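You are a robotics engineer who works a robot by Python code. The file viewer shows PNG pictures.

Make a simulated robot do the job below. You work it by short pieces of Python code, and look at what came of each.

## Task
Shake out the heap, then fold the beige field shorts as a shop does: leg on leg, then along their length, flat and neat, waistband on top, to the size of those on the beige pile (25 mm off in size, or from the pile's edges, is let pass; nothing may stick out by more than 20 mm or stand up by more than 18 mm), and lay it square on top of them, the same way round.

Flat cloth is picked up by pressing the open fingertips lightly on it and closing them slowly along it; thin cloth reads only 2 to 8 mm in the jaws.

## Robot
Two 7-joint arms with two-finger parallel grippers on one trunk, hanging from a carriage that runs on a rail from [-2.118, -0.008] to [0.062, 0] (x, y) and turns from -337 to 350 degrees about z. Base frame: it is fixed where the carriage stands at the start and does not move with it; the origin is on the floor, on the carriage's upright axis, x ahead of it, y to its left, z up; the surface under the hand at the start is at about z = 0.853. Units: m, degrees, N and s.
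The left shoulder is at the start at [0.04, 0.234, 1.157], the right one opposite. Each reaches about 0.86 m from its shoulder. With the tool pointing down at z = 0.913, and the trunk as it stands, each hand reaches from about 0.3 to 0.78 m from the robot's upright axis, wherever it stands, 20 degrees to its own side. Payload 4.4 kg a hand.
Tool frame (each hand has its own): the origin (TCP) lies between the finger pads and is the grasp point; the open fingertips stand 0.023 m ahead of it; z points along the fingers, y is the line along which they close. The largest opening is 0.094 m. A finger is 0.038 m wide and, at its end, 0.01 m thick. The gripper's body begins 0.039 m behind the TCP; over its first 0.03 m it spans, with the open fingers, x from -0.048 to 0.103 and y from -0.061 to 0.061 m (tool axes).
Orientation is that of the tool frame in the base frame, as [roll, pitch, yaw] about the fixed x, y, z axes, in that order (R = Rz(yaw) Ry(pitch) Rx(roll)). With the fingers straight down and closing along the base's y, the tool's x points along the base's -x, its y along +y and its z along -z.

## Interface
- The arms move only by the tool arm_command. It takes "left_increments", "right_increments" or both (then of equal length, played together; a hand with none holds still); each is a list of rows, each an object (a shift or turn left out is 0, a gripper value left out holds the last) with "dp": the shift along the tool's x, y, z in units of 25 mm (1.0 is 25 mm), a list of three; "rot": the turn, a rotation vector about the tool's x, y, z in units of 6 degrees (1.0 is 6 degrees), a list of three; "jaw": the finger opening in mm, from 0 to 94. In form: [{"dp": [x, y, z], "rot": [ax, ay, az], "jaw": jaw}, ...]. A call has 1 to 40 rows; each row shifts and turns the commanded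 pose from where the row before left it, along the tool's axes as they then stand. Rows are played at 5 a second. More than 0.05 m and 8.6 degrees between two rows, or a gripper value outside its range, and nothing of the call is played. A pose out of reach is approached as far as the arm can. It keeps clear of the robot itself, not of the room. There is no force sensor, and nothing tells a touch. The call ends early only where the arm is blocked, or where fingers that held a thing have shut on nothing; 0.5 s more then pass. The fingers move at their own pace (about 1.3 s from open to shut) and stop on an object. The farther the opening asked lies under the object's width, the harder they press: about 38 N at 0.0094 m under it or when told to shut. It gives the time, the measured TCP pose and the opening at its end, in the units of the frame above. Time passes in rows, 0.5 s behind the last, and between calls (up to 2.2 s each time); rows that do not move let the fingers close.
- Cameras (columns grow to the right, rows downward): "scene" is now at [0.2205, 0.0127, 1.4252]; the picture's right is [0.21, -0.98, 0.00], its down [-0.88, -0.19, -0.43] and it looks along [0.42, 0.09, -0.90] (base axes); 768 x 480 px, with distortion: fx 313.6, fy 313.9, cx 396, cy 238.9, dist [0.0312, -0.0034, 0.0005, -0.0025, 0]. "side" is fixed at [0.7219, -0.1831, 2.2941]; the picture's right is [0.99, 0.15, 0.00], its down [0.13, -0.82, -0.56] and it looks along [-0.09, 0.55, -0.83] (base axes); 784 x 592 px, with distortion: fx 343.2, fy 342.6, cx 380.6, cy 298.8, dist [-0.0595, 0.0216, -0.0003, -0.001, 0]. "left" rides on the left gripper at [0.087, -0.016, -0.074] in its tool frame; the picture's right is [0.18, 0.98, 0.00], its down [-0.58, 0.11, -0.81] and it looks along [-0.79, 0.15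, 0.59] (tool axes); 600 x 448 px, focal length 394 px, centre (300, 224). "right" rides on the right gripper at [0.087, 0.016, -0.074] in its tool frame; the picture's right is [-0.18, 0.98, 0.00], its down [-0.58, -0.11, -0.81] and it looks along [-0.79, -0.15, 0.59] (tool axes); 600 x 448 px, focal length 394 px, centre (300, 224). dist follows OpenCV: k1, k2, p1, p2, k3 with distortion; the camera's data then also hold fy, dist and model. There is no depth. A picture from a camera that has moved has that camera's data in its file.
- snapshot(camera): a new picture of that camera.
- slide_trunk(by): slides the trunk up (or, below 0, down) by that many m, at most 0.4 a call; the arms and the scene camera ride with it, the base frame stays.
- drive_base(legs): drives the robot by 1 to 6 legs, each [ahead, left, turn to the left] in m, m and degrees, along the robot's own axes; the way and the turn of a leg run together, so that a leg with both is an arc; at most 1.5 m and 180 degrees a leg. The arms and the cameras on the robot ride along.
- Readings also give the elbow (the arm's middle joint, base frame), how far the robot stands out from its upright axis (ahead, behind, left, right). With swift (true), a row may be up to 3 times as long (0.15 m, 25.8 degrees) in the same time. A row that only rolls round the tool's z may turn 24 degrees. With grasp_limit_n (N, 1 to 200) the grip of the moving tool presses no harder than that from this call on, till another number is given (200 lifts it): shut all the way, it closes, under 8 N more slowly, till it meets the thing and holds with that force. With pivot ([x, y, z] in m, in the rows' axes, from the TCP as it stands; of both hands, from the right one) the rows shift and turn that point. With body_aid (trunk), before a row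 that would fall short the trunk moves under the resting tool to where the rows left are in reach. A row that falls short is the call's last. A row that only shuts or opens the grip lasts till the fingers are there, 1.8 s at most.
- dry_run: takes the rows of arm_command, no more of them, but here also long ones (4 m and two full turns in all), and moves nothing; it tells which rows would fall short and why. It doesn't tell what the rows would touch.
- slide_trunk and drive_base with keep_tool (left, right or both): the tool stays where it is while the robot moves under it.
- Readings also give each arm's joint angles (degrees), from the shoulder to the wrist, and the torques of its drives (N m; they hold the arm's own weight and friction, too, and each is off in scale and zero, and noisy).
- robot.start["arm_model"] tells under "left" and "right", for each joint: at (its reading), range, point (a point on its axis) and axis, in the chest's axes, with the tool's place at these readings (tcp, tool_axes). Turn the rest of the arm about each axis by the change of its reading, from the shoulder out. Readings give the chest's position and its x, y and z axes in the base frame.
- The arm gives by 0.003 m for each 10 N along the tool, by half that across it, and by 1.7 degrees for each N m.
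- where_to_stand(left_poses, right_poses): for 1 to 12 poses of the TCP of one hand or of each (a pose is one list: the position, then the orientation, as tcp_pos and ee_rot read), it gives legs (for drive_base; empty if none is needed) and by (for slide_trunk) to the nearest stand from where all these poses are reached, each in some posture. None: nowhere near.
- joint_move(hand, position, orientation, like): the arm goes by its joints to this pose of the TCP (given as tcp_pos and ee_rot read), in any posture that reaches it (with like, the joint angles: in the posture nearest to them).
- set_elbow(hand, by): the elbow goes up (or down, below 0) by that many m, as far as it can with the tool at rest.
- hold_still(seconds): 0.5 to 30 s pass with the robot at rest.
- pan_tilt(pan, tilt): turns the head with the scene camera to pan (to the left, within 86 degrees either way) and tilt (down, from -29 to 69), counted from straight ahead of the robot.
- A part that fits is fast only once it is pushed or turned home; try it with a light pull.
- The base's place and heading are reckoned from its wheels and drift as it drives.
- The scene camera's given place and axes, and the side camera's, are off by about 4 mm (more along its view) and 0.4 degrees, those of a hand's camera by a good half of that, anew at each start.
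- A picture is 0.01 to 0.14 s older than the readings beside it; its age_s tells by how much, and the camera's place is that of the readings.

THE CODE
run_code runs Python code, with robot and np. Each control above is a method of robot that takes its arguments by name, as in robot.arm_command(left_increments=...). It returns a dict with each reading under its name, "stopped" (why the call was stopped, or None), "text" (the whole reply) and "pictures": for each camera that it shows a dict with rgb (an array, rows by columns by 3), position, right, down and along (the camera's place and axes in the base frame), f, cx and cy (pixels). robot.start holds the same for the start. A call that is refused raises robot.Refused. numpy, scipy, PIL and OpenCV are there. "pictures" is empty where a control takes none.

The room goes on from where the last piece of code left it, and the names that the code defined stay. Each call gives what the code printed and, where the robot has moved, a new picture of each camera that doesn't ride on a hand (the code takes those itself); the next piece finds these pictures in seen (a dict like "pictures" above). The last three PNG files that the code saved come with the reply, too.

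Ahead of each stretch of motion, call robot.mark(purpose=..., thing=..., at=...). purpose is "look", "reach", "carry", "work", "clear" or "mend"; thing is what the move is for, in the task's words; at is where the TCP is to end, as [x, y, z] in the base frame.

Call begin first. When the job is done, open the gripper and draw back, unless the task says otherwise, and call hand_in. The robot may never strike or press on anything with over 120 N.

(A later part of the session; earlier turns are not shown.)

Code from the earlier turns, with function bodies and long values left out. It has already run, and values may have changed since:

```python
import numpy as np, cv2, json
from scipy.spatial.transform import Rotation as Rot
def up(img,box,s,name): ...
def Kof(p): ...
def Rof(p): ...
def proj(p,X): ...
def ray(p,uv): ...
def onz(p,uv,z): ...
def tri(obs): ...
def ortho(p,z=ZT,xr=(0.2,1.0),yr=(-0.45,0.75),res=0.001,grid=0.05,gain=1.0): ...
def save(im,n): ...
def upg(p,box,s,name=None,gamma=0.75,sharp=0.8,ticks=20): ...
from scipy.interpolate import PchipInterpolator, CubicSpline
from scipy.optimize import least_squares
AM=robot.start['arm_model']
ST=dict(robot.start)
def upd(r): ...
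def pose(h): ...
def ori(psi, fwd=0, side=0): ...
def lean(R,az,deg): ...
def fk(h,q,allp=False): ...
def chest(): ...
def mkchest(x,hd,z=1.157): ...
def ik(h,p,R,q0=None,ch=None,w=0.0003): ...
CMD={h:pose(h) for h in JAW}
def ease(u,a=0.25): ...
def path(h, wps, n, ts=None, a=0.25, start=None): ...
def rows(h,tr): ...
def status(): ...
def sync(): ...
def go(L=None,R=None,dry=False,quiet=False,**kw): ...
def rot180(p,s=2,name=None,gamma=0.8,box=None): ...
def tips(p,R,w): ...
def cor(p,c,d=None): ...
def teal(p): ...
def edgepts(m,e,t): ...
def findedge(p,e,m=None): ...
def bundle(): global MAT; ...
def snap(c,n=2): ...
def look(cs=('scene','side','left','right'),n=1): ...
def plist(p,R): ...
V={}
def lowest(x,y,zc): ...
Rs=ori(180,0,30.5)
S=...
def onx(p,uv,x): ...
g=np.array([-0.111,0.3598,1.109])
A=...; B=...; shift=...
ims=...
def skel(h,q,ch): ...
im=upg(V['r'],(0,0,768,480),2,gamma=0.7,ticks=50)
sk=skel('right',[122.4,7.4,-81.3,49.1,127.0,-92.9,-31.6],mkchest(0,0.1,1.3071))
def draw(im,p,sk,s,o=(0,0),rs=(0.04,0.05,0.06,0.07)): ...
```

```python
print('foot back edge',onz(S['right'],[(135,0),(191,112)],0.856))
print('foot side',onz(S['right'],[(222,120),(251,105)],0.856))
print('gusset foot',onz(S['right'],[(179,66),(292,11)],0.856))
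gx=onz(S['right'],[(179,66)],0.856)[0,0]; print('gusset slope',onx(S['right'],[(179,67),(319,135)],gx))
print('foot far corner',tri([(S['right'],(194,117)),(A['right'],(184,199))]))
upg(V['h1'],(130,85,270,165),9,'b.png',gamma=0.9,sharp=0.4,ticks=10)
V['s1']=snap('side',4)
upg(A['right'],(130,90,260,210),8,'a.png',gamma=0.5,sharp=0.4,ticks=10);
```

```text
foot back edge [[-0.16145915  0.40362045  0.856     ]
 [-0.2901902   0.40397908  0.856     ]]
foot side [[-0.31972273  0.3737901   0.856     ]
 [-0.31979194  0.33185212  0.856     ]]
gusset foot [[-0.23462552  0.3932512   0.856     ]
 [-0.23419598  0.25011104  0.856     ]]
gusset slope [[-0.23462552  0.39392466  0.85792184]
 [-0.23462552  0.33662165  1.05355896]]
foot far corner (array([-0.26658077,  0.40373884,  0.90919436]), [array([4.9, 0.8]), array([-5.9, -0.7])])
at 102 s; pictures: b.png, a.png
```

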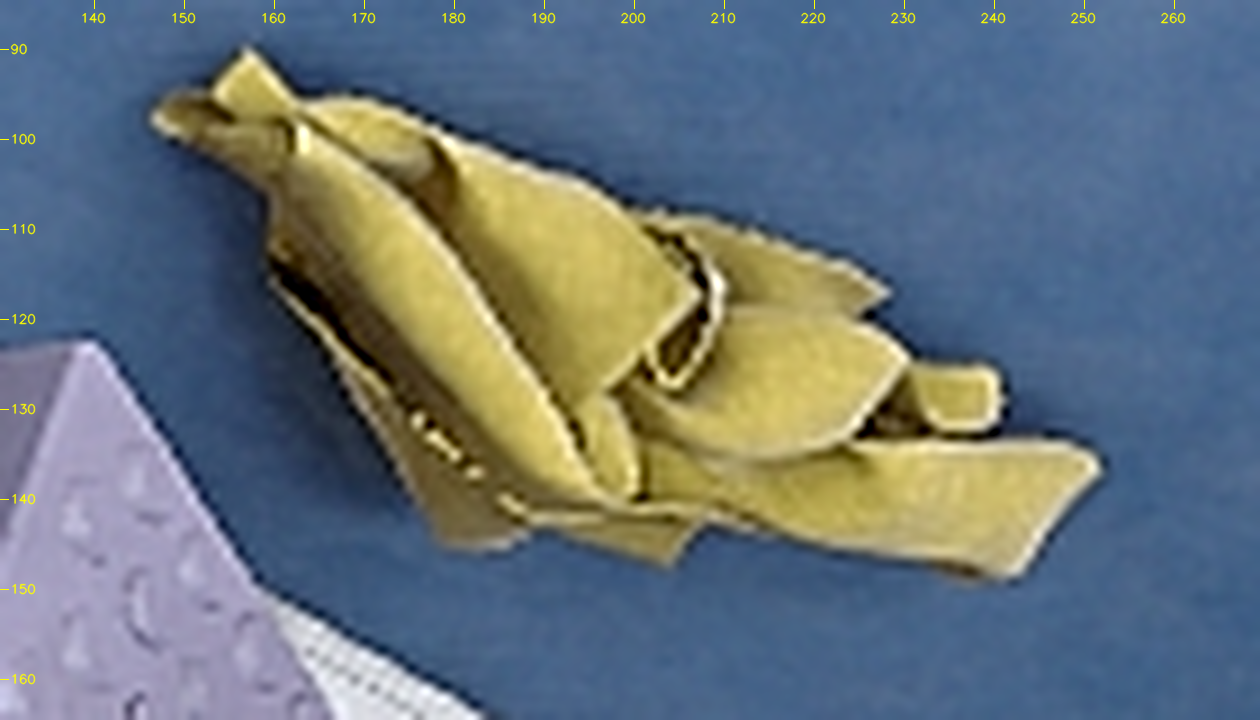

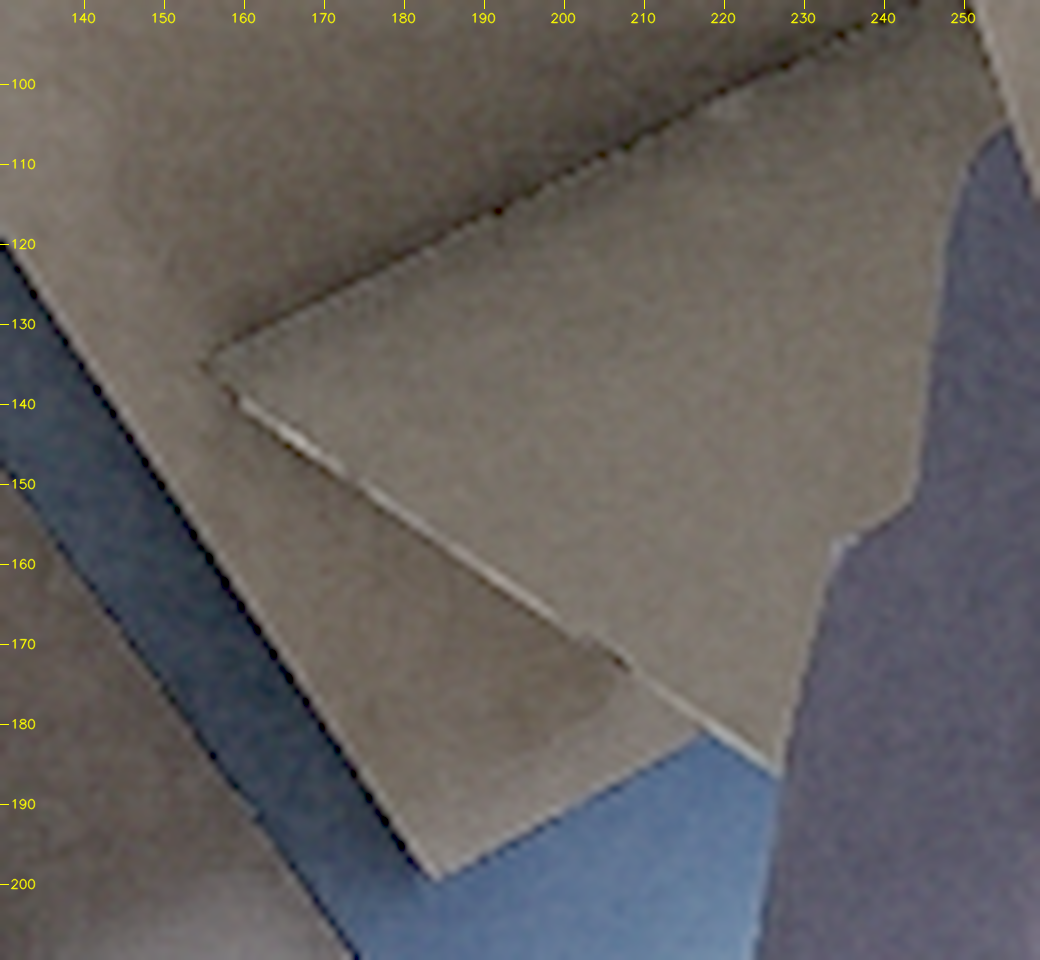

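```python
# stand's frame: origin at the middle of the foot's free edge (underside), x = way it scoops, z up
E0=np.array([-0.111,0.404,0.853]); Rp0=Rot.from_euler('z',90,degrees=True)
T_p=Rp0.inv().apply(g+[0.0009,0.0005,0.0007]-E0); R_p=Rp0.inv()*Rs
def pan(e,yaw,pitch=0,roll=0):
    # pitch>0: heel raised, edge down
    Q=Rot.from_euler('ZYX',[yaw,pitch,roll],degrees=True); return np.array(e,float)+Q.apply(T_p),Q*R_p
def panframe(p,R):
    Q=R*R_p.inv(); return p-Q.apply(T_p),Q
PV=np.array([[0,.21,0],[0,-.21,0],[-.195,-.21,0],[-.195,.21,0],[-.041,.21,.264],[-.041,-.21,.264]])
def dtab(X):
    X=np.atleast_2d(X); dy=np.maximum(-0.233-X[:,1],0); dz=np.maximum(X[:,2]-0.854,0)
    top=np.hypot(dy,np.maximum(dz,np.maximum(0.80-X[:,2],0)))
    cab=np.hypot(np.maximum(-0.245-X[:,1],0),np.maximum(X[:,2]-0.76,0))
    return np.minimum(top,cab)
def clear(sk):
    s=np.linspace(0,1,39); ua=sk[1]+np.outer(s,sk[3]-sk[1]); L=s*0.376
    r=np.where(L<0.115,0.064,np.where(L>0.34,0.066,0.05))
    fa=sk[3]+np.outer(s,sk[5]-sk[3])
    return min((dtab(ua)-r).min(),(dtab(fa)-0.055).min())
def ikc(p,R,ch,q0,h='right',want=0.03):
    c,C=ch; pl=C.T@(np.array(p)-c); Rl=C.T@R.as_matrix(); rg=np.array(AM[h]['range']); q0=np.array(q0,float)
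    def f(q):
        T,Rt,pts=fk(h,q,True); sk=np.vstack([pts,T])@C.T+c
        return np.r_[(T-pl),0.2*cv2.Rodrigues(Rl.T@Rt)[0].ravel(),0.03*min(clear(sk)-want,0),1e-5*np.radians(q-q0)]
    s=least_squares(f,np.clip(q0,rg[:,0]+3.1,rg[:,1]-3.1),bounds=(rg[:,0]+3,rg[:,1]-3),x_scale=50,max_nfev=80)
    e=f(s.x); return s.x,np.linalg.norm(e[:3]),np.degrees(np.linalg.norm(e[3:6])/0.2),clear(skel(h,s.x,ch))
print(T_p)
for yaw in (180,0):
  for zc in (1.02,1.05):
    for hd in (0,12):
        for e in ([0.10,-0.47,0.0],[0.25,-0.47,0.0],[0.35,-0.47,0.01],[0.45,-0.47,0.02]):
            best=None
            for q0 in([10,35,-120,40,0,-20,0],[10,35,-120,40,100,-20,-100],[10,35,-120,40,-100,-20,100],[10,35,-90,40,0,20,140]):
                o=ikc(*pan(e,yaw,5),mkchest(0.06,hd,zc),q0)
                sc=o[1]+o[2]/500-0.05*min(o[3],0.03)
                if best is None or sc<best[0]: best=(sc,o)
            o=best[1]; print(yaw,zc,hd,e,np.round(o[0]),'err %.0f mm %.1f deg clear %.0f'%(o[1]*1000,o[2],o[3]*1000))
```

```text
[-0.0437 -0.0009  0.2567]
180 1.02 0 [0.1, -0.47, 0.0] [   8.   35. -134.   43.  -57.  -56.  -88.] err 0 mm 0.0 deg clear 31
180 1.02 0 [0.25, -0.47, 0.0] [  24.   33. -143.   42.  -52.  -45.  -84.] err 0 mm 0.0 deg clear 32
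180 1.02 0 [0.35, -0.47, 0.01] [  12.   37.  -78.   36. -103.  -16.  -87.] err 0 mm 0.0 deg clear 32
180 1.02 0 [0.45, -0.47, 0.02] [  27.   23. -120.   10. -107.  -19.  -43.] err 5 mm 0.5 deg clear 11
180 1.02 12 [0.1, -0.47, 0.0] [-25.  32. -55.  35.  69.  41.  95.] err 0 mm 0.0 deg clear 25
180 1.02 12 [0.25, -0.47, 0.0] [ -7.  41. -78.  42. -86. -34. -92.] err 0 mm 0.0 deg clear 30
180 1.02 12 [0.35, -0.47, 0.01] [  3.  42. -79.  40. -87. -25. -90.] err 0 mm 0.0 deg clear 30
180 1.02 12 [0.45, -0.47, 0.02] [ 15.  37. -85.  26.  75.  18. 113.] err 0 mm 0.0 deg clear 22
180 1.05 0 [0.1, -0.47, 0.0] [  -7.   25.  -78.   12. -116.  -42.  -70.] err 0 mm 0.0 deg clear 19
180 1.05 0 [0.25, -0.47, 0.0] [   7.   25.  -96.   11. -107.  -32.  -64.] err 1 mm 0.1 deg clear 18
180 1.05 0 [0.35, -0.47, 0.01] [  17.   24. -112.   10. -100.  -25.  -57.] err 8 mm 0.9 deg clear 18
180 1.05 0 [0.45, -0.47, 0.02] [  26.   23. -116.   10. -106.  -17.  -48.] err 30 mm 2.3 deg clear 18
180 1.05 12 [0.1, -0.47, 0.0] [ -17.   22.  -55.   10. -127.  -44.  -69.] err 8 mm 1.4 deg clear 8
180 1.05 12 [0.25, -0.47, 0.0] [  -4.   25.  -64.   11. -125.  -35.  -63.] err 1 mm 0.2 deg clear 8
180 1.05 12 [0.35, -0.47, 0.01] [   5.   27.  -73.   10. -124.  -28.  -57.] err 3 mm 0.4 deg clear 9
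180 1.05 12 [0.45, -0.47, 0.02] [  17.   28. -105.   10. -101.  -22.  -50.] err 18 mm 1.6 deg clear 9
0 1.02 0 [0.1, -0.47, 0.0] [  15.   39. -114.   42.  -73.   35.   92.] err 0 mm 0.0 deg clear 36
0 1.02 0 [0.25, -0.47, 0.0] [  21.   24. -104.   10.  113.  -54. -107.] err 3 mm 0.6 deg clear 10
0 1.02 0 [0.35, -0.47, 0.01] [  27.   23.  -94.   10.  100.  -59. -105.] err 23 mm 4.5 deg clear 10
0 1.02 0 [0.45, -0.47, 0.02] [  34.   22.  -89.   10.   93.  -60. -102.] err 49 mm 10.0 deg clear 11
0 1.02 12 [0.1, -0.47, 0.0] [   1.   41. -100.   42.  111.  -30.  -92.] err 0 mm 0.0 deg clear 29
0 1.02 12 [0.25, -0.47, 0.0] [  10.   34.  -84.   23.  104.  -50. -102.] err 0 mm 0.0 deg clear 16
0 1.02 12 [0.35, -0.47, 0.01] [  19.   29.  -94.   10.  115.  -56. -107.] err 13 mm 2.5 deg clear 1
0 1.02 12 [0.45, -0.47, 0.02] [  27.   30.  -94.   10.  110.  -59. -105.] err 36 mm 7.3 deg clear 1
0 1.05 0 [0.1, -0.47, 0.0] [   7.   25. -103.   11.  118.  -42. -111.] err 1 mm 0.1 deg clear 18
0 1.05 0 [0.25, -0.47, 0.0] [  21.   23. -123.   10.  132.  -48. -108.] err 22 mm 4.1 deg clear 17
0 1.05 0 [0.35, -0.47, 0.01] [  27.   23. -106.   10.  112.  -53. -104.] err 41 mm 7.7 deg clear 18
0 1.05 0 [0.45, -0.47, 0.02] [  32.   22.  -90.   10.   93.  -55. -102.] err 67 mm 12.8 deg clear 18
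0 1.05 12 [0.1, -0.47, 0.0] [  -3.   26.  -89.   11.  121.  -39. -115.] err 2 mm 0.2 deg clear 9
0 1.05 12 [0.25, -0.47, 0.0] [  10.   27.  -90.   10.  114.  -47. -109.] err 17 mm 2.9 deg clear 8
0 1.05 12 [0.35, -0.47, 0.01] [  18.   28.  -95.   10.  115.  -52. -106.] err 31 mm 5.8 deg clear 8
0 1.05 12 [0.45, -0.47, 0.02] [  25.   29.  -93.   10.  109.  -54. -104.] err 53 mm 10.3 deg clear 9
at 102 s; pictures: none, as the robot has not moved
```

```python
robot.mark(purpose='mend',thing='card stand, as a scoop for the fallen shorts',at=list(g+[0,0.01,0.12]))
tq0=np.array(ST['right_joint torques'])
tr=[(CMD['right'][0],CMD['right'][1],0.)]*4
go(None,tr,grasp_limit_n=200)
go(None,path('right',[(g+[0.005,0.005,0.05],),(g+[0.03,0.03,0.12],)],9))
B2=look(('right','scene'),2)
save(np.hstack([A['right']['rgb'][:300],B2['right']['rgb'][:300]]),'r.png')
def drawpan(im,p,s=1,o=(0,0)):
    e,Q=panframe(*pose('right')); uv=(proj(p,Q.apply(PV)+e)-o+0.5)*s
    for i,j in[(0,1),(1,2),(2,3),(3,0),(3,4),(4,5),(5,2)]:
        X=np.linspace(Q.apply(PV[i])+e,Q.apply(PV[j])+e,20); u=(proj(p,X)-o+0.5)*s; u=u[(np.abs(u)<5000).all(1)]
        if len(u)>1: cv2.polylines(im,[u.astype(np.int32)],False,(255,0,0),1,cv2.LINE_AA)
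    return im
save(drawpan(upg(B2['scene'],(200,130,700,480),2.5,ticks=50),B2['scene'],2.5,(200,130)),'a.png')
```

```text
left [-0.3903  0.4433  1.5364] err [0.6 0.5 0. ] mm 0.1 deg; grip 0.0297 q [123.1, 41.1, -86.5, 78.8, 128.8, -71.4, -19.4] tq [20.69, -2.81, 6.97, -2.03, 0.38, 0.66, 0.13] elbow [-0.537, 0.076, 1.474]
right [-0.1098  0.3597  1.1141] err [ 1.2 -0.1 -0.9] mm 0.4 deg; grip 0.0027 q [98.5, 28.9, -109.2, 113.6, 122.5, -66.9, 6.8] tq [17.96, -1.22, 8.49, 0.74, 0.84, 0.24, -0.15] elbow [0.196, 0.508, 1.347]
t 102.8 chest [0.0001, 0.0002, 1.3069] [0.0002, 0.0034, 114.8] stopped None
left [-0.3904  0.4432  1.5363] err [ 0.5  0.4 -0.1] mm 0.1 deg; grip 0.0297 q [123.0, 41.2, -86.6, 78.9, 128.8, -71.3, -19.4] tq [20.12, -3.77, 7.2, -2.49, 0.39, 0.58, 0.07] elbow [-0.538, 0.075, 1.474]
right [-0.0798  0.3902  1.229 ] err [1.2 0.4 0. ] mm 0.4 deg; grip 0.0027 q [108.1, 35.7, -102.3, 112.9, 133.5, -79.6, 4.6] tq [17.48, -1.91, 8.89, -1.45, 0.9, 0.27, -0.17] elbow [0.244, 0.495, 1.401]
t 104.9 chest [0.0001, 0.0002, 1.3075] [0.0002, 0.0034, 114.8] stopped None
at 105 s; pictures: scene, side, r.png, a.png
```

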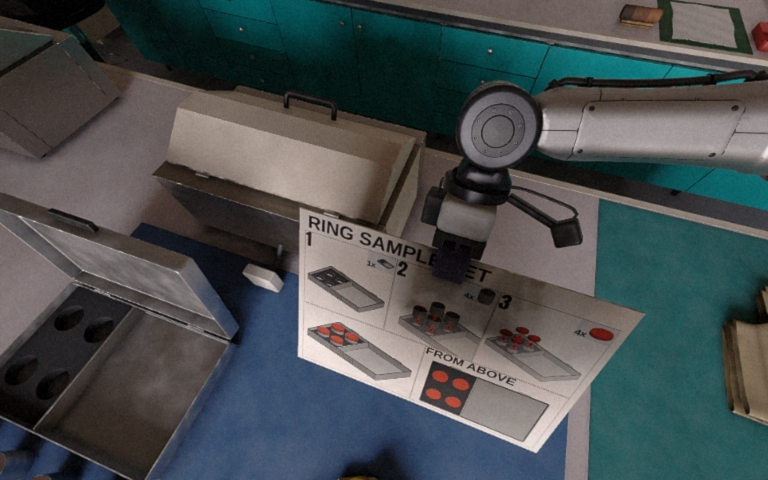

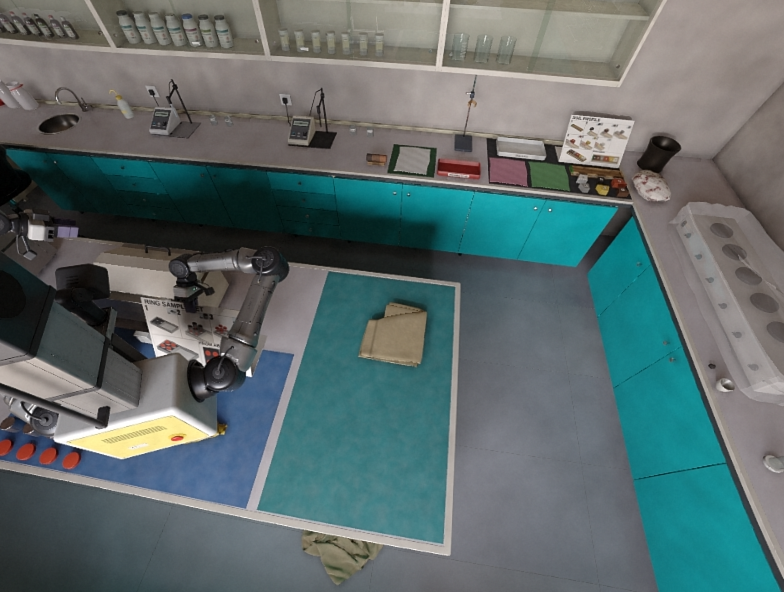

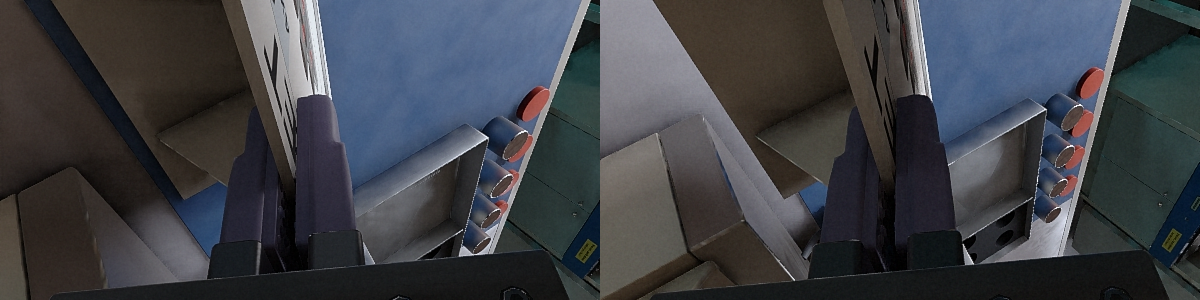

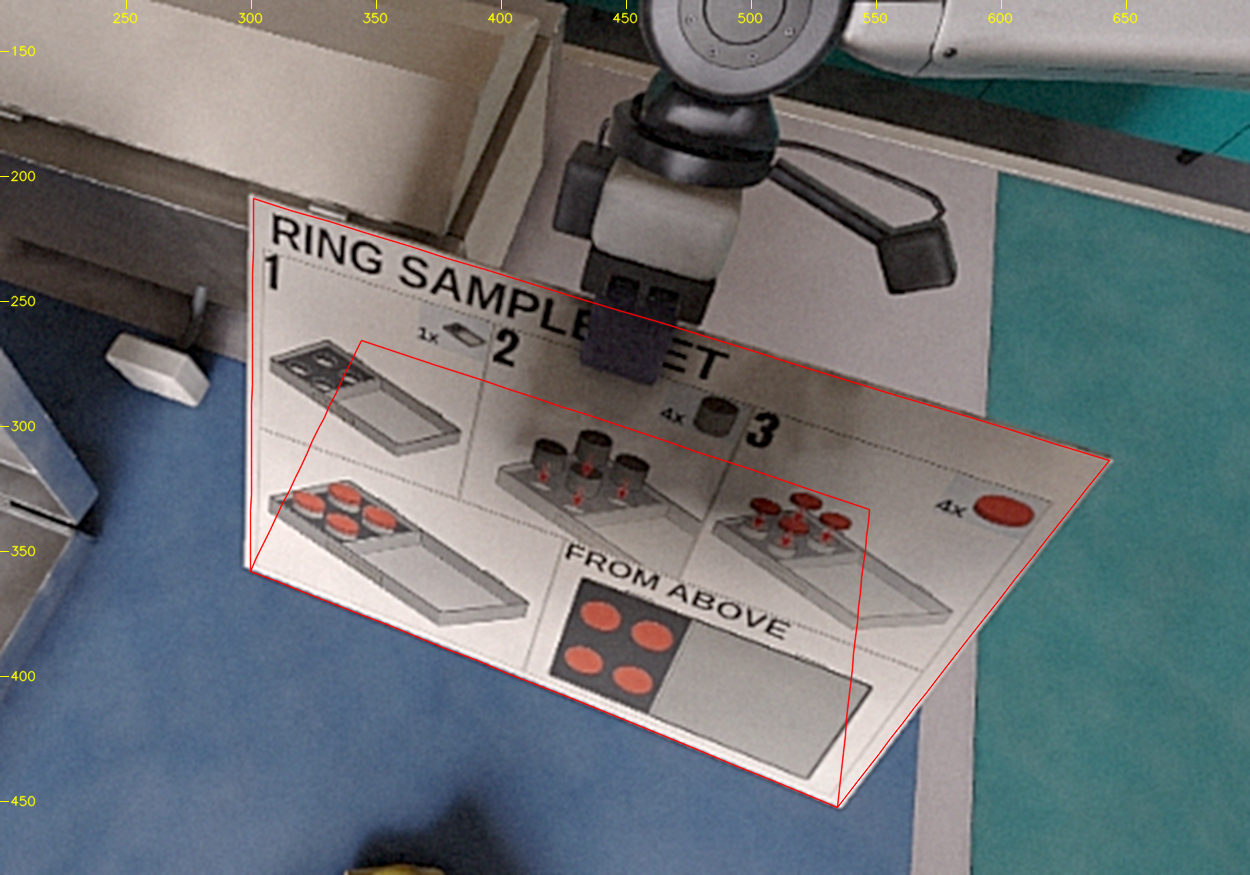

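```python
robot.mark(purpose='mend',thing='rag under the trunk, to be set aside so the trunk can sink',at=[0.1,0.17,1.53])
upd(robot.drive_base(legs=[[0,0,-114.8]])); sync()
e,Q=panframe(*CMD['right']); print(e,Q.as_euler('ZYX',degrees=True))
R=path('right',[pan([0.46,-0.30,0.96],-35),pan([0.38,-0.55,0.93],-50)],15)
r=go(None,R,dry=True)
if 'every row' in r['text']:
    go(None,R,quiet=True)
    upd(robot.drive_base(legs=[[-0.52,0,0]])); sync(); status()
    upd(robot.pan_tilt(pan=5,tilt=66))
    S=look(('scene','side'),4)
    save(np.hstack([ortho(S[c],z=0.87,xr=(-0.3,0.15),yr=(-0.15,0.25),res=0.0006,gain=1.2) for c in('scene','side')]),'a.png')
```

```text
[ 0.42702414 -0.11069221  0.9723    ] [-25.2   0.    0. ]
right 15 rows; max step mm 39.8 deg 2.3
every row is in reach
left [0.0415 0.1604 1.5367] err [0. 0. 0.] mm 0.0 deg; grip 0.0297 q [123.1, 41.1, -86.5, 78.8, 128.8, -71.4, -19.4] tq [20.29, -3.7, 6.85, -1.54, 0.41, 0.53, 0.09] elbow [-0.228, 0.451, 1.474]
right [-0.1775 -0.5204  1.1866] err [0. 0. 0.] mm 0.0 deg; grip 0.0027 q [108.3, 87.8, -105.8, 98.8, 118.5, -106.8, -25.1] tq [9.78, -6.56, 8.89, 0.72, 0.75, -0.11, -0.17] elbow [-0.45, -0.611, 1.313]
t 116.6 chest [-0.5263, -0.0017, 1.3067] [-0.5273, -0.0009, -0.6] stopped None
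at 118 s; pictures: scene, side, a.png
```

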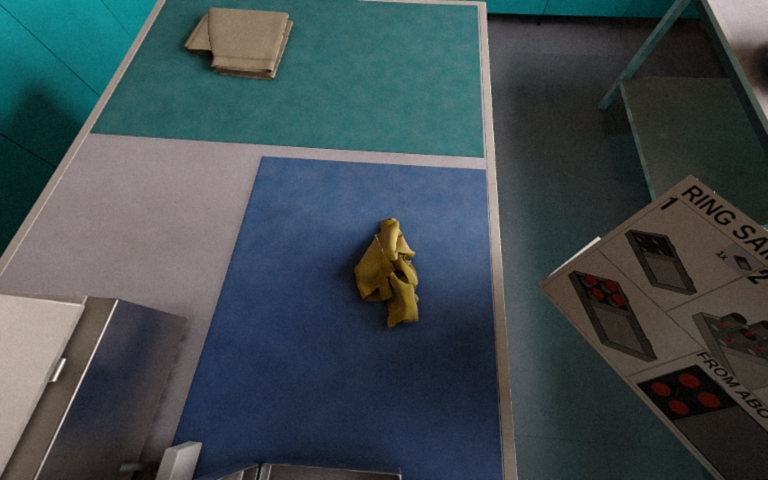

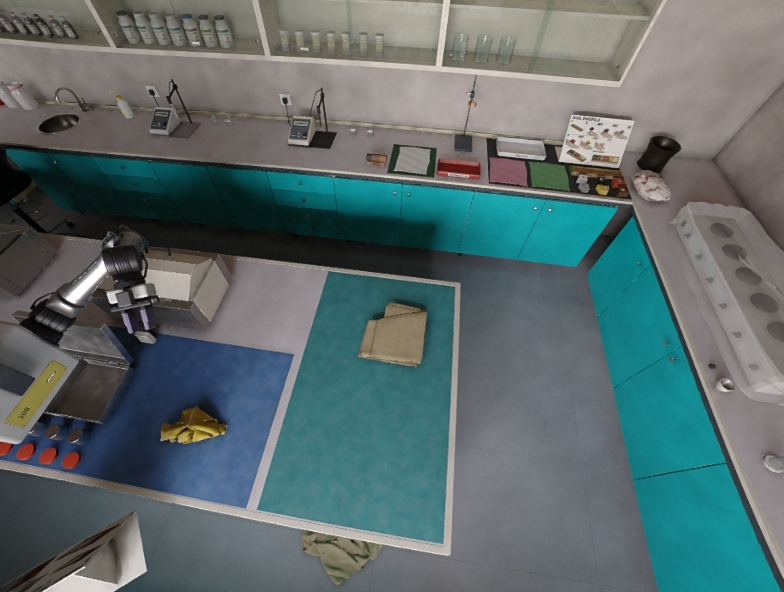

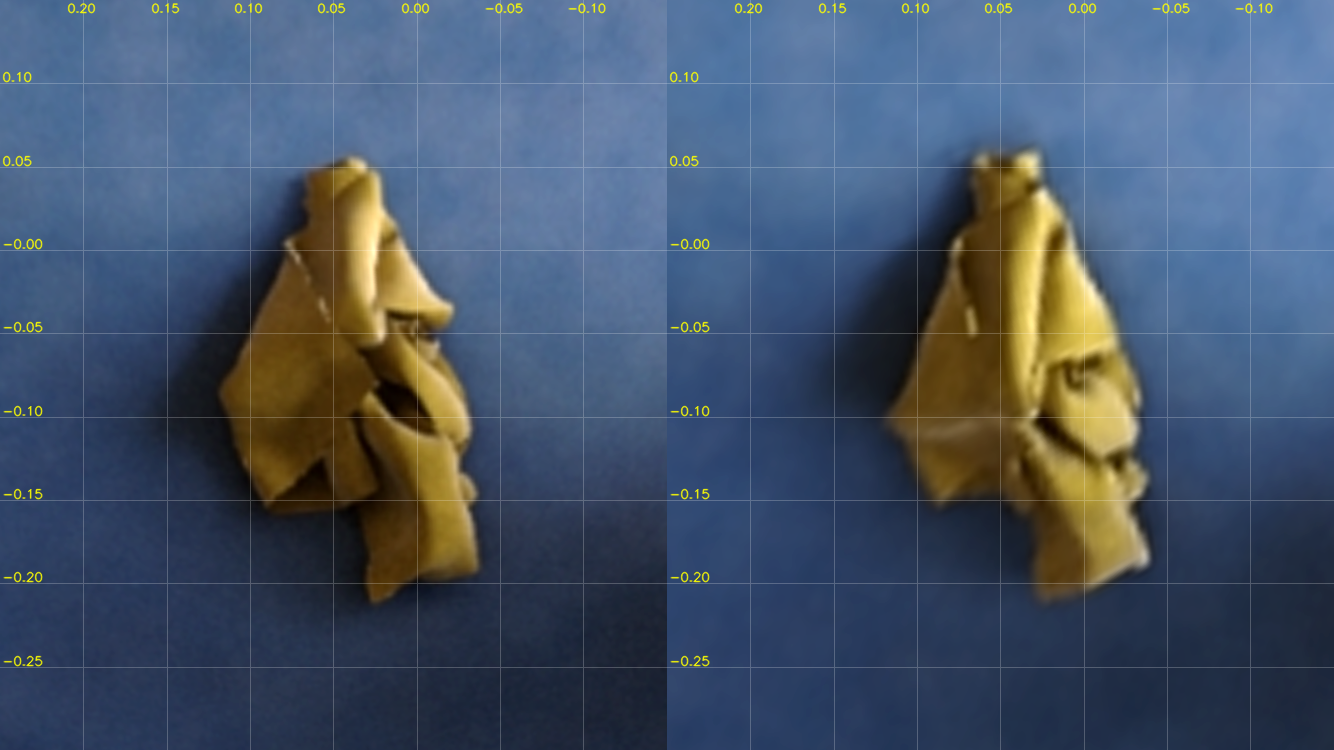

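```python
RAG0=S
Rr=ori(0,-10); gr=np.array([0.010,0.041,0.864])-Rr.apply([0,0,0.023])
L=path('left',[((0.02,0.08,1.15),ori(-15,5),80),(gr+[0,0,0.07],Rr,94),(gr,Rr,94)],24,ts=[0.55,0.85,1.0])
r=go(L,dry=True)
if 'every row' in r['text']:
    robot.mark(purpose='mend',thing='rag under the trunk, to be set aside so the trunk can sink',at=list(gr))
    go(L); a=snap('left',1)
    if not ST['stopped']:
        go(path('left',[(None,None,0)],8,a=0)); b=snap('left',1); A=look(('scene','side'),2)
        go(path('left',[(gr+[0,0,0.007],)],3)); c=snap('left',1); B=look(('scene','side'),2)
        save(np.hstack([a['rgb'][:300],b['rgb'][:300],c['rgb'][:300]]),'l.png')
        save(np.hstack([upg(q['side'],(150,380,250,460),5,ticks=10) for q in(RAG0,A,B)]),'s.png')
```

```text
left 24 rows; max step mm 40.5 deg 6.8
every row is in reach
left [0.0126 0.0405 0.8864] err [-1.4 -0.5 -0.3] mm 0.2 deg; grip 0.0935 q [82.0, 8.3, -125.2, 68.0, 106.5, -58.7, 55.3] tq [25.05, 0.4, 5.55, -0.46, 0.23, -0.2, 0.11] elbow [-0.115, 0.255, 1.237]
right [-0.1785 -0.5211  1.1866] err [-1.  -0.7  0. ] mm 0.1 deg; grip 0.0027 q [108.2, 87.8, -105.9, 98.9, 118.5, -106.8, -25.1] tq [10.12, -6.42, 8.92, 0.86, 0.8, -0.09, -0.13] elbow [-0.451, -0.611, 1.313]
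t 122.9 chest [-0.5271, -0.0023, 1.3072] [-0.5278, -0.0009, -0.6] stopped None
left [0.013  0.0406 0.8865] err [-1.  -0.4 -0.2] mm 0.3 deg; grip 0.005 q [81.9, 8.3, -125.1, 67.9, 106.4, -58.9, 55.3] tq [24.74, 0.89, 5.58, 0.04, 0.18, -0.28, 0.11] elbow [-0.115, 0.255, 1.237]
right [-0.1785 -0.5211  1.1867] err [-1.  -0.7  0.1] mm 0.1 deg; grip 0.0027 q [108.2, 87.8, -105.9, 98.9, 118.5, -106.8, -25.1] tq [10.07, -6.36, 9.0, 0.74, 0.79, -0.1, -0.15] elbow [-0.451, -0.611, 1.313]
t 132.5 chest [-0.5271, -0.0023, 1.3072] [-0.5278, -0.0009, -0.6] stopped None
left [0.0128 0.0402 0.8935] err [-1.2 -0.8 -0.2] mm 0.3 deg; grip 0.0048 q [83.3, 8.2, -126.0, 68.9, 107.6, -58.5, 55.5] tq [25.07, 1.3, 5.79, -0.51, 0.21, -0.29, 0.12] elbow [-0.114, 0.255, 1.245]
right [-0.1786 -0.521   1.1866] err [-1.1 -0.6  0. ] mm 0.1 deg; grip 0.0027 q [108.3, 87.8, -105.8, 98.8, 118.5, -106.8, -25.1] tq [10.23, -6.73, 8.84, 0.85, 0.82, -0.06, -0.13] elbow [-0.451, -0.611, 1.313]
t 133.5 chest [-0.5272, -0.0022, 1.3069] [-0.5278, -0.0009, -0.6] stopped None
at 134 s; pictures: scene, side, l.png, s.png
```

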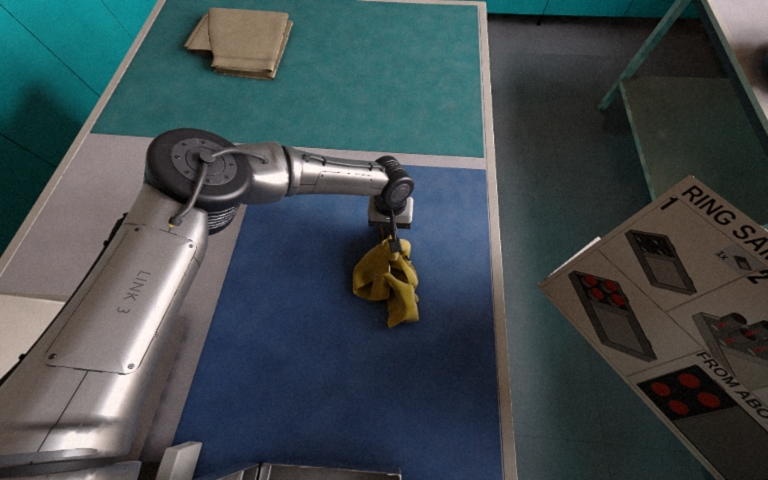

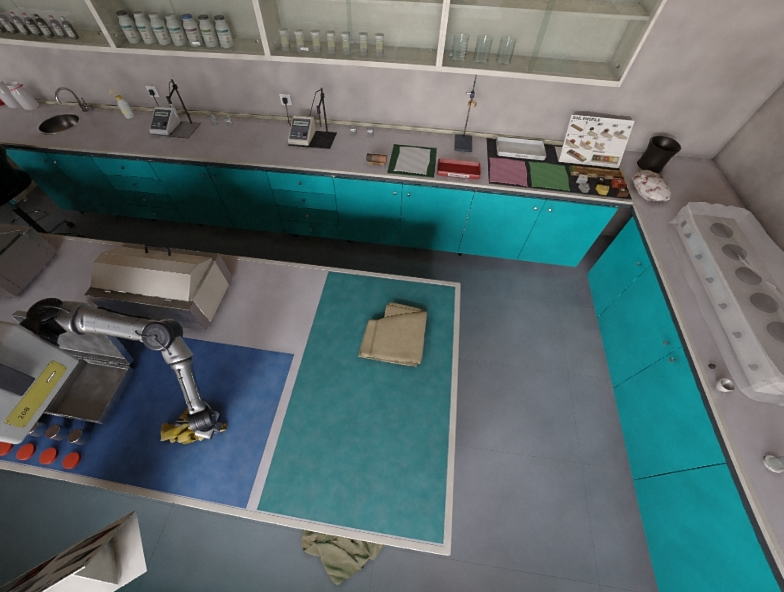

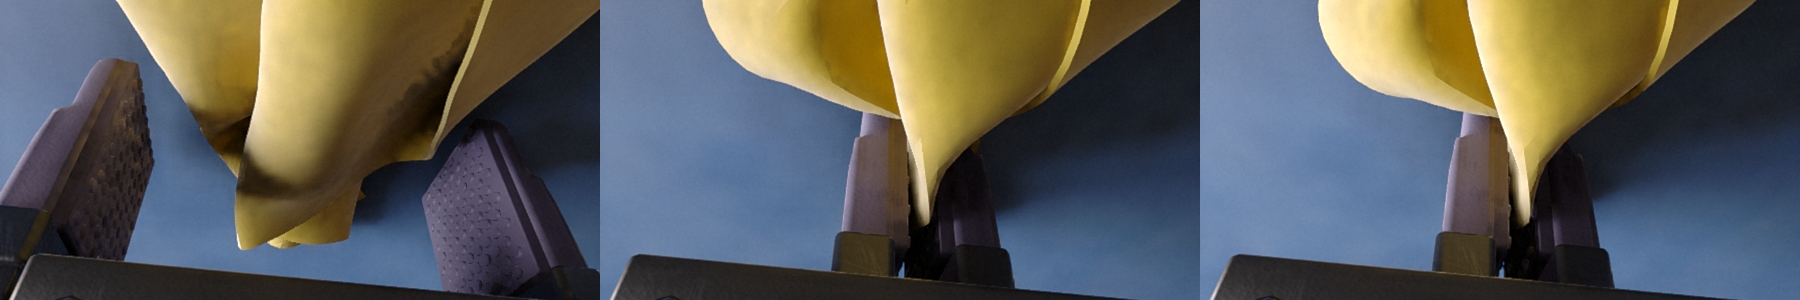

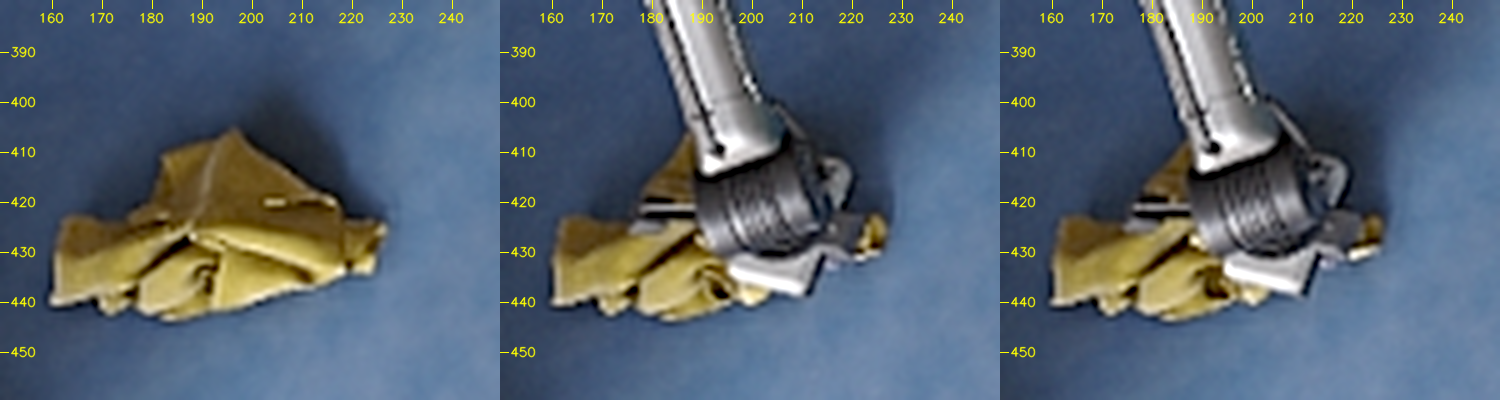

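```python
robot.mark(purpose='mend',thing='leave the rag in place and go to the fallen shorts',at=[0.55,0.2,1.36])
L=path('left',[(gr,None,70)],6,a=0)
L+=path('left',[(gr+[0,0,0.09],Rr,80),((-0.04,0.12,1.36),ori(-70,5),94)],17,start=L[-1])
r=go(L,dry=True)
if 'every row' in r['text']:
    go(L,quiet=True)
    RAG1=look(('scene','side'),3)
    save(np.hstack([ortho(q['scene'],z=0.87,xr=(-0.3,0.15),yr=(-0.15,0.25),res=0.0008,gain=1.2) for q in(RAG0,RAG1)]),'a.png')
    upd(robot.drive_base(legs=[[0.59,0,8]])); sync(); status()
```

```text
left 23 rows; max step mm 38.2 deg 6.8
every row is in reach
left [0.5214 0.1912 1.3599] err [0. 0. 0.] mm 0.0 deg; grip 0.093 q [124.2, 34.5, -101.1, 100.4, 119.3, -88.7, -5.1] tq [19.66, -0.79, 7.2, -3.03, 0.13, 0.01, 0.15] elbow [0.314, 0.459, 1.485]
right [ 0.4782 -0.4627  1.1866] err [0. 0. 0.] mm 0.0 deg; grip 0.0027 q [108.3, 87.8, -105.8, 98.9, 118.5, -106.9, -25.0] tq [10.11, -6.6, 9.03, 0.85, 0.82, -0.11, -0.16] elbow [0.222, -0.591, 1.312]
t 142.4 chest [0.0582, 0.0001, 1.3065] [0.0604, 0.0018, 7.3] stopped None
at 142 s; pictures: scene, side, a.png
```

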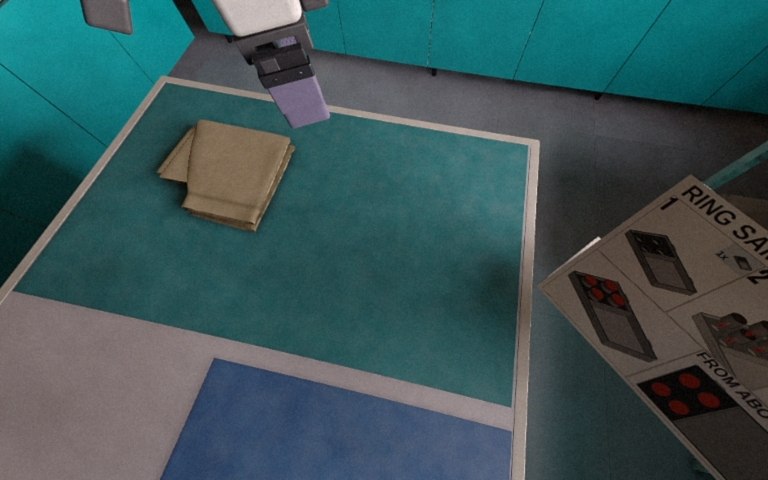

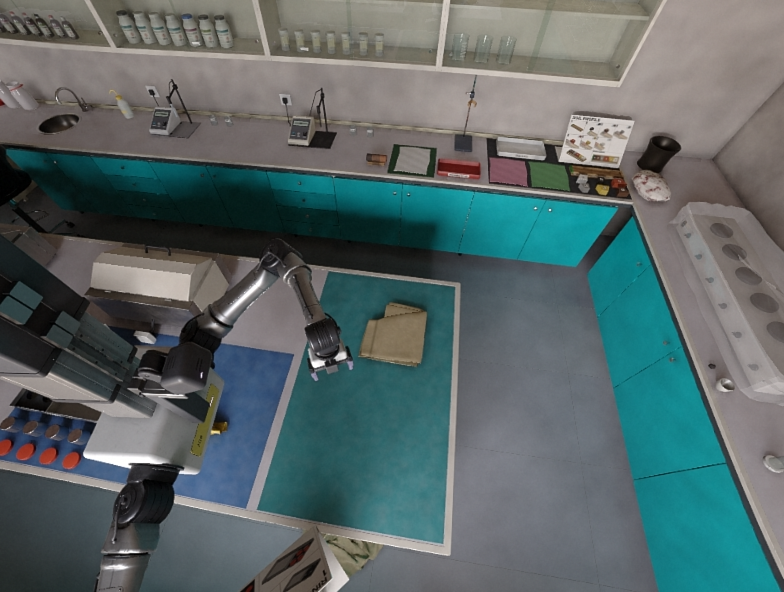

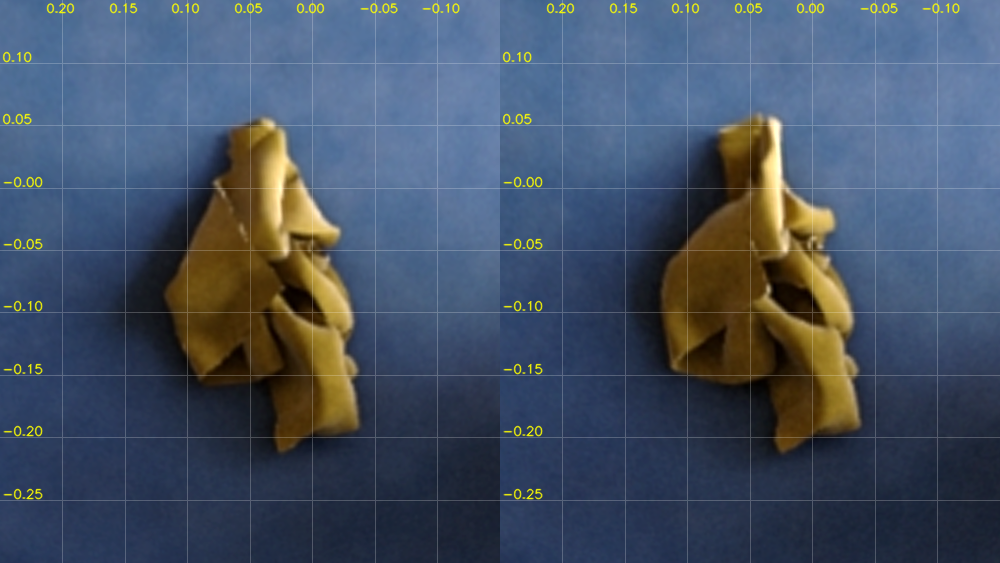

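```python
def panpts(p,R):
    e,Q=panframe(p,R); V_=Q.apply(PV)+e
    return np.vstack([np.linspace(V_[i],V_[j],12) for i,j in[(0,1),(1,2),(2,3),(3,0),(3,4),(4,5),(5,2)]])
def dpan(p,R):
    X=panpts(p,R); dy=np.maximum(-0.233-X[:,1],0); dz=np.maximum(X[:,2]-0.854,0)
    top=np.hypot(dy,np.maximum(dz,np.maximum(0.80-X[:,2],0)))
    knob=np.hypot(np.maximum(-0.245-X[:,1],0),np.maximum(np.maximum(X[:,2]-0.76,0.33-X[:,2]),0))
    cab=np.hypot(np.maximum(-0.215-X[:,1],0),np.maximum(np.maximum(X[:,2]-0.82,0.165-X[:,2]),0))
    return min(top.min(),knob.min(),cab.min()),X[:,2].min()
def ppath(wps,n,ts=None,a=0.25,start=None):
    # wps: x,y,z of the foot's edge, yaw, pitch, roll
    if start is None:
        e,Q=panframe(*CMD['right']); start=np.r_[e,Q.as_euler('ZYX',degrees=True)]
        start[3]+=360*np.round((PANYAW-start[3])/360)
    W=np.array([start]+[list(w)+[0]*(6-len(w)) for w in wps],float)
    if ts is None: ts=np.cumsum(np.maximum(np.maximum(np.linalg.norm(np.diff(W[:,:3],axis=0),axis=1)/0.05,np.linalg.norm(np.diff(W[:,3:],axis=0),axis=1)/8.6),1e-3))
    ts=np.r_[0,ts]/ts[-1]; u=np.arange(1,n+1)/n
    if a: u=np.clip(ease(u,a),0,1)
    return [(*pan(w[:3],*w[3:]),0.) for w in PchipInterpolator(ts,W)(u)]
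def sim(tr,ch=None,q=None,every=3,best=False):
    ch=ch or chest(); q=ST['right_joint angles'] if q is None else q
    for i,(p,R,_) in enumerate(tr):
        if best: q,e1,e2,c=ikc(p,R,ch,q)
        else: q,e1,e2=ik('right',p,R,q,ch); c=clear(skel('right',q,ch))
        if i%every==0 or i==len(tr)-1: print(i,np.round(q).astype(int),'err %.0f %.1f arm clear %.0f'%(e1*1000,e2,c*1000),'stand clear %.3f low %.3f'%dpan(p,R),'elbow',np.round(skel('right',q,ch)[3],2))
    return q
PANYAW=-42
e,Q=panframe(*CMD['right']); print(e,Q.as_euler('ZYX',degrees=True))
T1=ppath([(0.42,-0.55,0.72,-15,0),(0.27,-0.55,0.47,25,0),(0.22,-0.52,0.38,100,0),(0.28,-0.50,0.35,180,0)],40)
q=sim(T1); go(None,T1,dry=True);
```

```text
[ 0.51016114 -0.49117176  0.92974745] [-41.70069813   0.19999878  -0.20000122]
0 [ 108   88 -106   99  118 -107  -25] err 0 0.0 arm clear 388 stand clear 0.073 low 0.927 elbow [ 0.22 -0.59  1.31]
3 [ 104   90 -107   99  115 -105  -32] err 0 0.0 arm clear 388 stand clear 0.041 low 0.895 elbow [ 0.21 -0.59  1.31]
6 [  96   93 -109   99  108  -99  -47] err 0 0.0 arm clear 388 stand clear 0.020 low 0.825 elbow [ 0.19 -0.6   1.3 ]
9 [  81   93 -114   99   99  -85  -66] err 0 0.0 arm clear 363 stand clear 0.052 low 0.718 elbow [ 0.18 -0.6   1.29]
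12 [  59   84 -120   94   90  -59  -78] err 0 0.0 arm clear 282 stand clear 0.095 low 0.576 elbow [ 0.22 -0.59  1.26]
15 [  42   72 -124   83   77  -41  -81] err 0 0.0 arm clear 247 stand clear 0.114 low 0.471 elbow [ 0.26 -0.56  1.19]
18 [  36   65 -125   79   55  -38  -79] err 0 0.0 arm clear 224 stand clear 0.158 low 0.429 elbow [ 0.26 -0.54  1.15]
21 [  31   61 -125   77   30  -40  -77] err 0 0.0 arm clear 198 stand clear 0.225 low 0.400 elbow [ 0.26 -0.53  1.12]
24 [  29   57 -129   75    9  -43  -77] err 0 0.0 arm clear 183 stand clear 0.246 low 0.381 elbow [ 0.26 -0.51  1.1 ]
27 [  30   53 -135   72   -9  -45  -79] err 0 0.0 arm clear 180 stand clear 0.155 low 0.367 elbow [ 0.27 -0.5   1.08]
30 [  32   49 -142   68  -25  -46  -82] err 0 0.0 arm clear 185 stand clear 0.086 low 0.357 elbow [ 0.28 -0.48  1.07]
33 [  33   47 -144   65  -38  -45  -85] err 0 0.0 arm clear 191 stand clear 0.055 low 0.351 elbow [ 0.29 -0.47  1.07]
36 [  34   47 -145   63  -47  -43  -88] err 0 0.0 arm clear 195 stand clear 0.046 low 0.350 elbow [ 0.29 -0.47  1.07]
39 [  34   47 -145   62  -50  -43  -88] err 0 0.0 arm clear 197 stand clear 0.045 low 0.350 elbow [ 0.29 -0.47  1.07]
right 40 rows; max step mm 56.7 deg 8.5
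every row is in reach
at 142 s; pictures: scene, side
```

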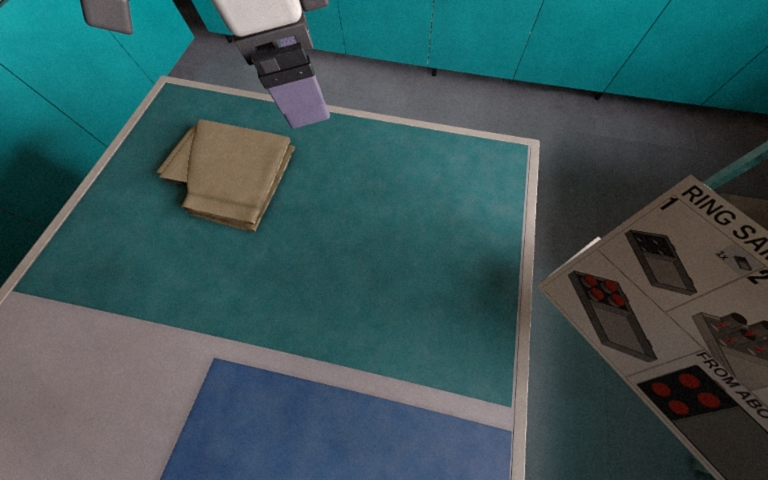

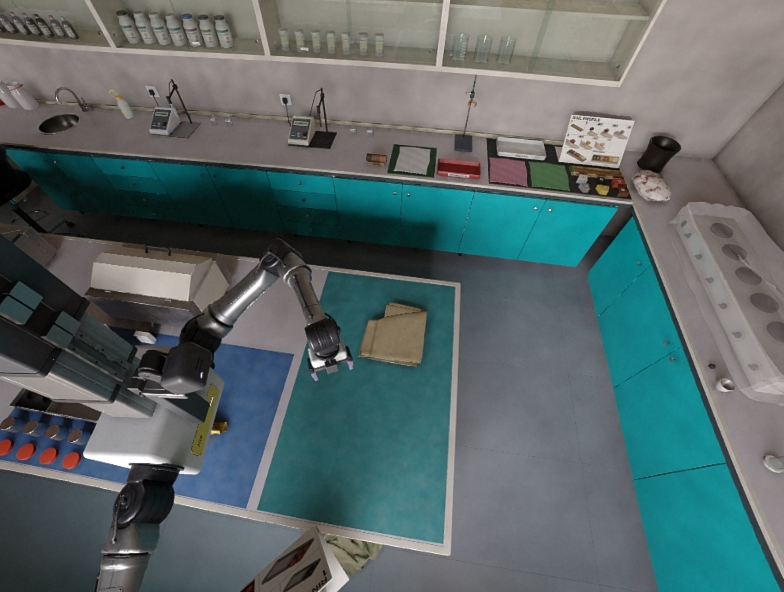

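```python
T1=ppath([(0.48,-0.57,0.88,-32,0),(0.41,-0.58,0.70,-12,0),(0.27,-0.55,0.46,25,0)],24)
print(min(dpan(p,R)[0] for p,R,_ in T1))
r=go(None,T1,dry=True)
def arm_now():
    sk=skel('right',ST['right_joint angles'],chest()); e,Q=panframe(*pose('right'))
    print('arm clear %.0f mm; stand clear %.3f low %.4f; edge'%(clear(sk)*1000,*dpan(*pose('right'))),np.round(e,4),np.round(Q.as_euler('ZYX',degrees=True),1),'trunk gap %.0f mm'%((ST['chest position'][2]-0.150-0.853)*1000))
if 'every row' in r['text']:
    robot.mark(purpose='mend',thing='lower the card stand to the fallen shorts',at=list(T1[-1][0]))
    go(None,T1); PANYAW=25; arm_now()
    T2=ppath([(0.22,-0.52,0.38,100,0),(0.30,-0.49,0.36,180,4)],26)
    sim(T2,every=5); go(None,T2,dry=True)
```

```text
0.05973315395088465
right 24 rows; max step mm 34.9 deg 4.3
every row is in reach
left [0.522  0.1913 1.3601] err [0.6 0.1 0.2] mm 0.0 deg; grip 0.093 q [124.2, 34.5, -101.1, 100.4, 119.3, -88.7, -5.1] tq [20.4, -0.81, 7.56, -2.85, 0.16, 0.0, 0.07] elbow [0.314, 0.459, 1.485]
right [ 0.2316 -0.5688  0.7165] err [ 0.8  0.5 -0.2] mm 0.3 deg; grip 0.0027 q [40.3, 70.1, -122.8, 81.1, 77.6, -40.4, -82.3] tq [6.65, 12.47, 2.0, 0.94, -0.06, -0.49, -0.1] elbow [0.259, -0.556, 1.179]
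t 147.5 chest [0.0588, 0.0004, 1.3063] [0.0608, 0.0018, 7.3] stopped None
arm clear 247 mm; stand clear 0.113 low 0.4584; edge [ 0.2707 -0.5482  0.4599] [24.9 -0.1  0.3] trunk gap 303 mm
0 [  40   70 -123   81   76  -40  -82] err 0 0.0 arm clear 246 stand clear 0.115 low 0.459 elbow [ 0.26 -0.56  1.18]
5 [  35   66 -124   80   55  -39  -79] err 0 0.0 arm clear 221 stand clear 0.153 low 0.429 elbow [ 0.26 -0.54  1.15]
10 [  29   59 -126   76   18  -41  -77] err 0 0.0 arm clear 188 stand clear 0.268 low 0.388 elbow [ 0.26 -0.52  1.11]
15 [  31   53 -136   73  -11  -47  -81] err 0 0.0 arm clear 175 stand clear 0.140 low 0.370 elbow [ 0.27 -0.5   1.09]
20 [  34   48 -144   69  -36  -50  -89] err 0 0.0 arm clear 179 stand clear 0.048 low 0.361 elbow [ 0.29 -0.47  1.07]
25 [  35   48 -145   66  -48  -49  -92] err 0 0.0 arm clear 188 stand clear 0.035 low 0.360 elbow [ 0.29 -0.47  1.07]
right 26 rows; max step mm 13.4 deg 8.0
every row is in reach
at 148 s; pictures: scene, side
```

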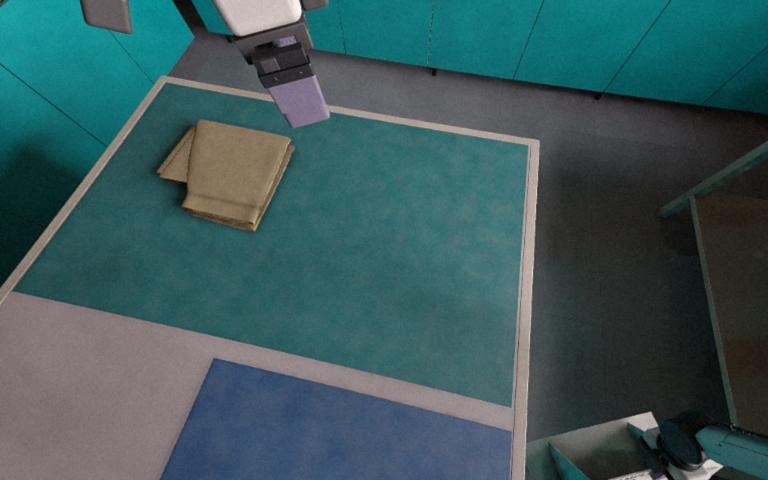

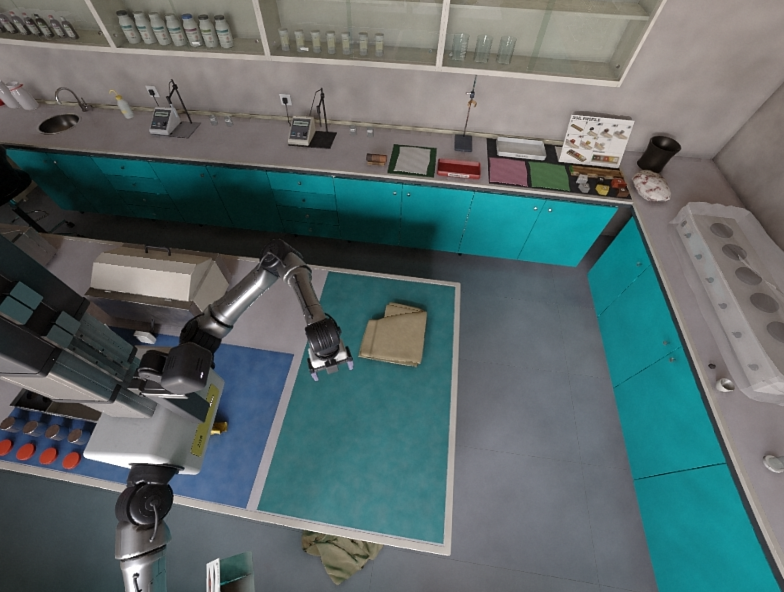

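```python
T2=ppath([(0.22,-0.53,0.39,100,0),(0.30,-0.50,0.37,180,4)],26)
L=path('left',[((0.47,-0.27,1.31),ori(-172,22))],26)
print(ik('left',L[-1][0],L[-1][1]))
r=go(L,T2,dry=True)
if 'every row' in r['text']:
    robot.mark(purpose='mend',thing='lower the card stand to the fallen shorts',at=list(T2[-1][0]))
    go(L,T2); PANYAW=180; arm_now()
    def flip(p,name,s=2.2,gamma=0.75):
        im=cv2.resize(np.ascontiguousarray(((p['rgb'][::-1,::-1]/255.)**gamma*255).astype(np.uint8))[150:],None,fx=s,fy=s,interpolation=cv2.INTER_CUBIC); save(im,name); return im
    flip(snap('left',2),'l.png'); flip(snap('right',2),'r.png')
```

```text
(array([111.56125807, -21.        , -89.99680294,  62.32591524,
       132.65278363, -83.99589821, -94.42180945]), np.float64(0.04500465233099683), np.float64(10.435139031552334))
left 26 rows; max step mm 23.9 deg 5.7
right 26 rows; max step mm 13.4 deg 8.0
left hand would fall short: row 21, 22, 23, 24, 25 (row 21: joint 2 at its end (1 is at the shoulder); short by 0.014 m and 3.0 degrees; no clear posture reaches the last pose from here; it does with the tool turned by [-16.0, -24.0, 8.0] degrees about the base axes; with body_aid the robot looks for a place from which the rows are in reach)
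at 148 s; pictures: scene, side
```

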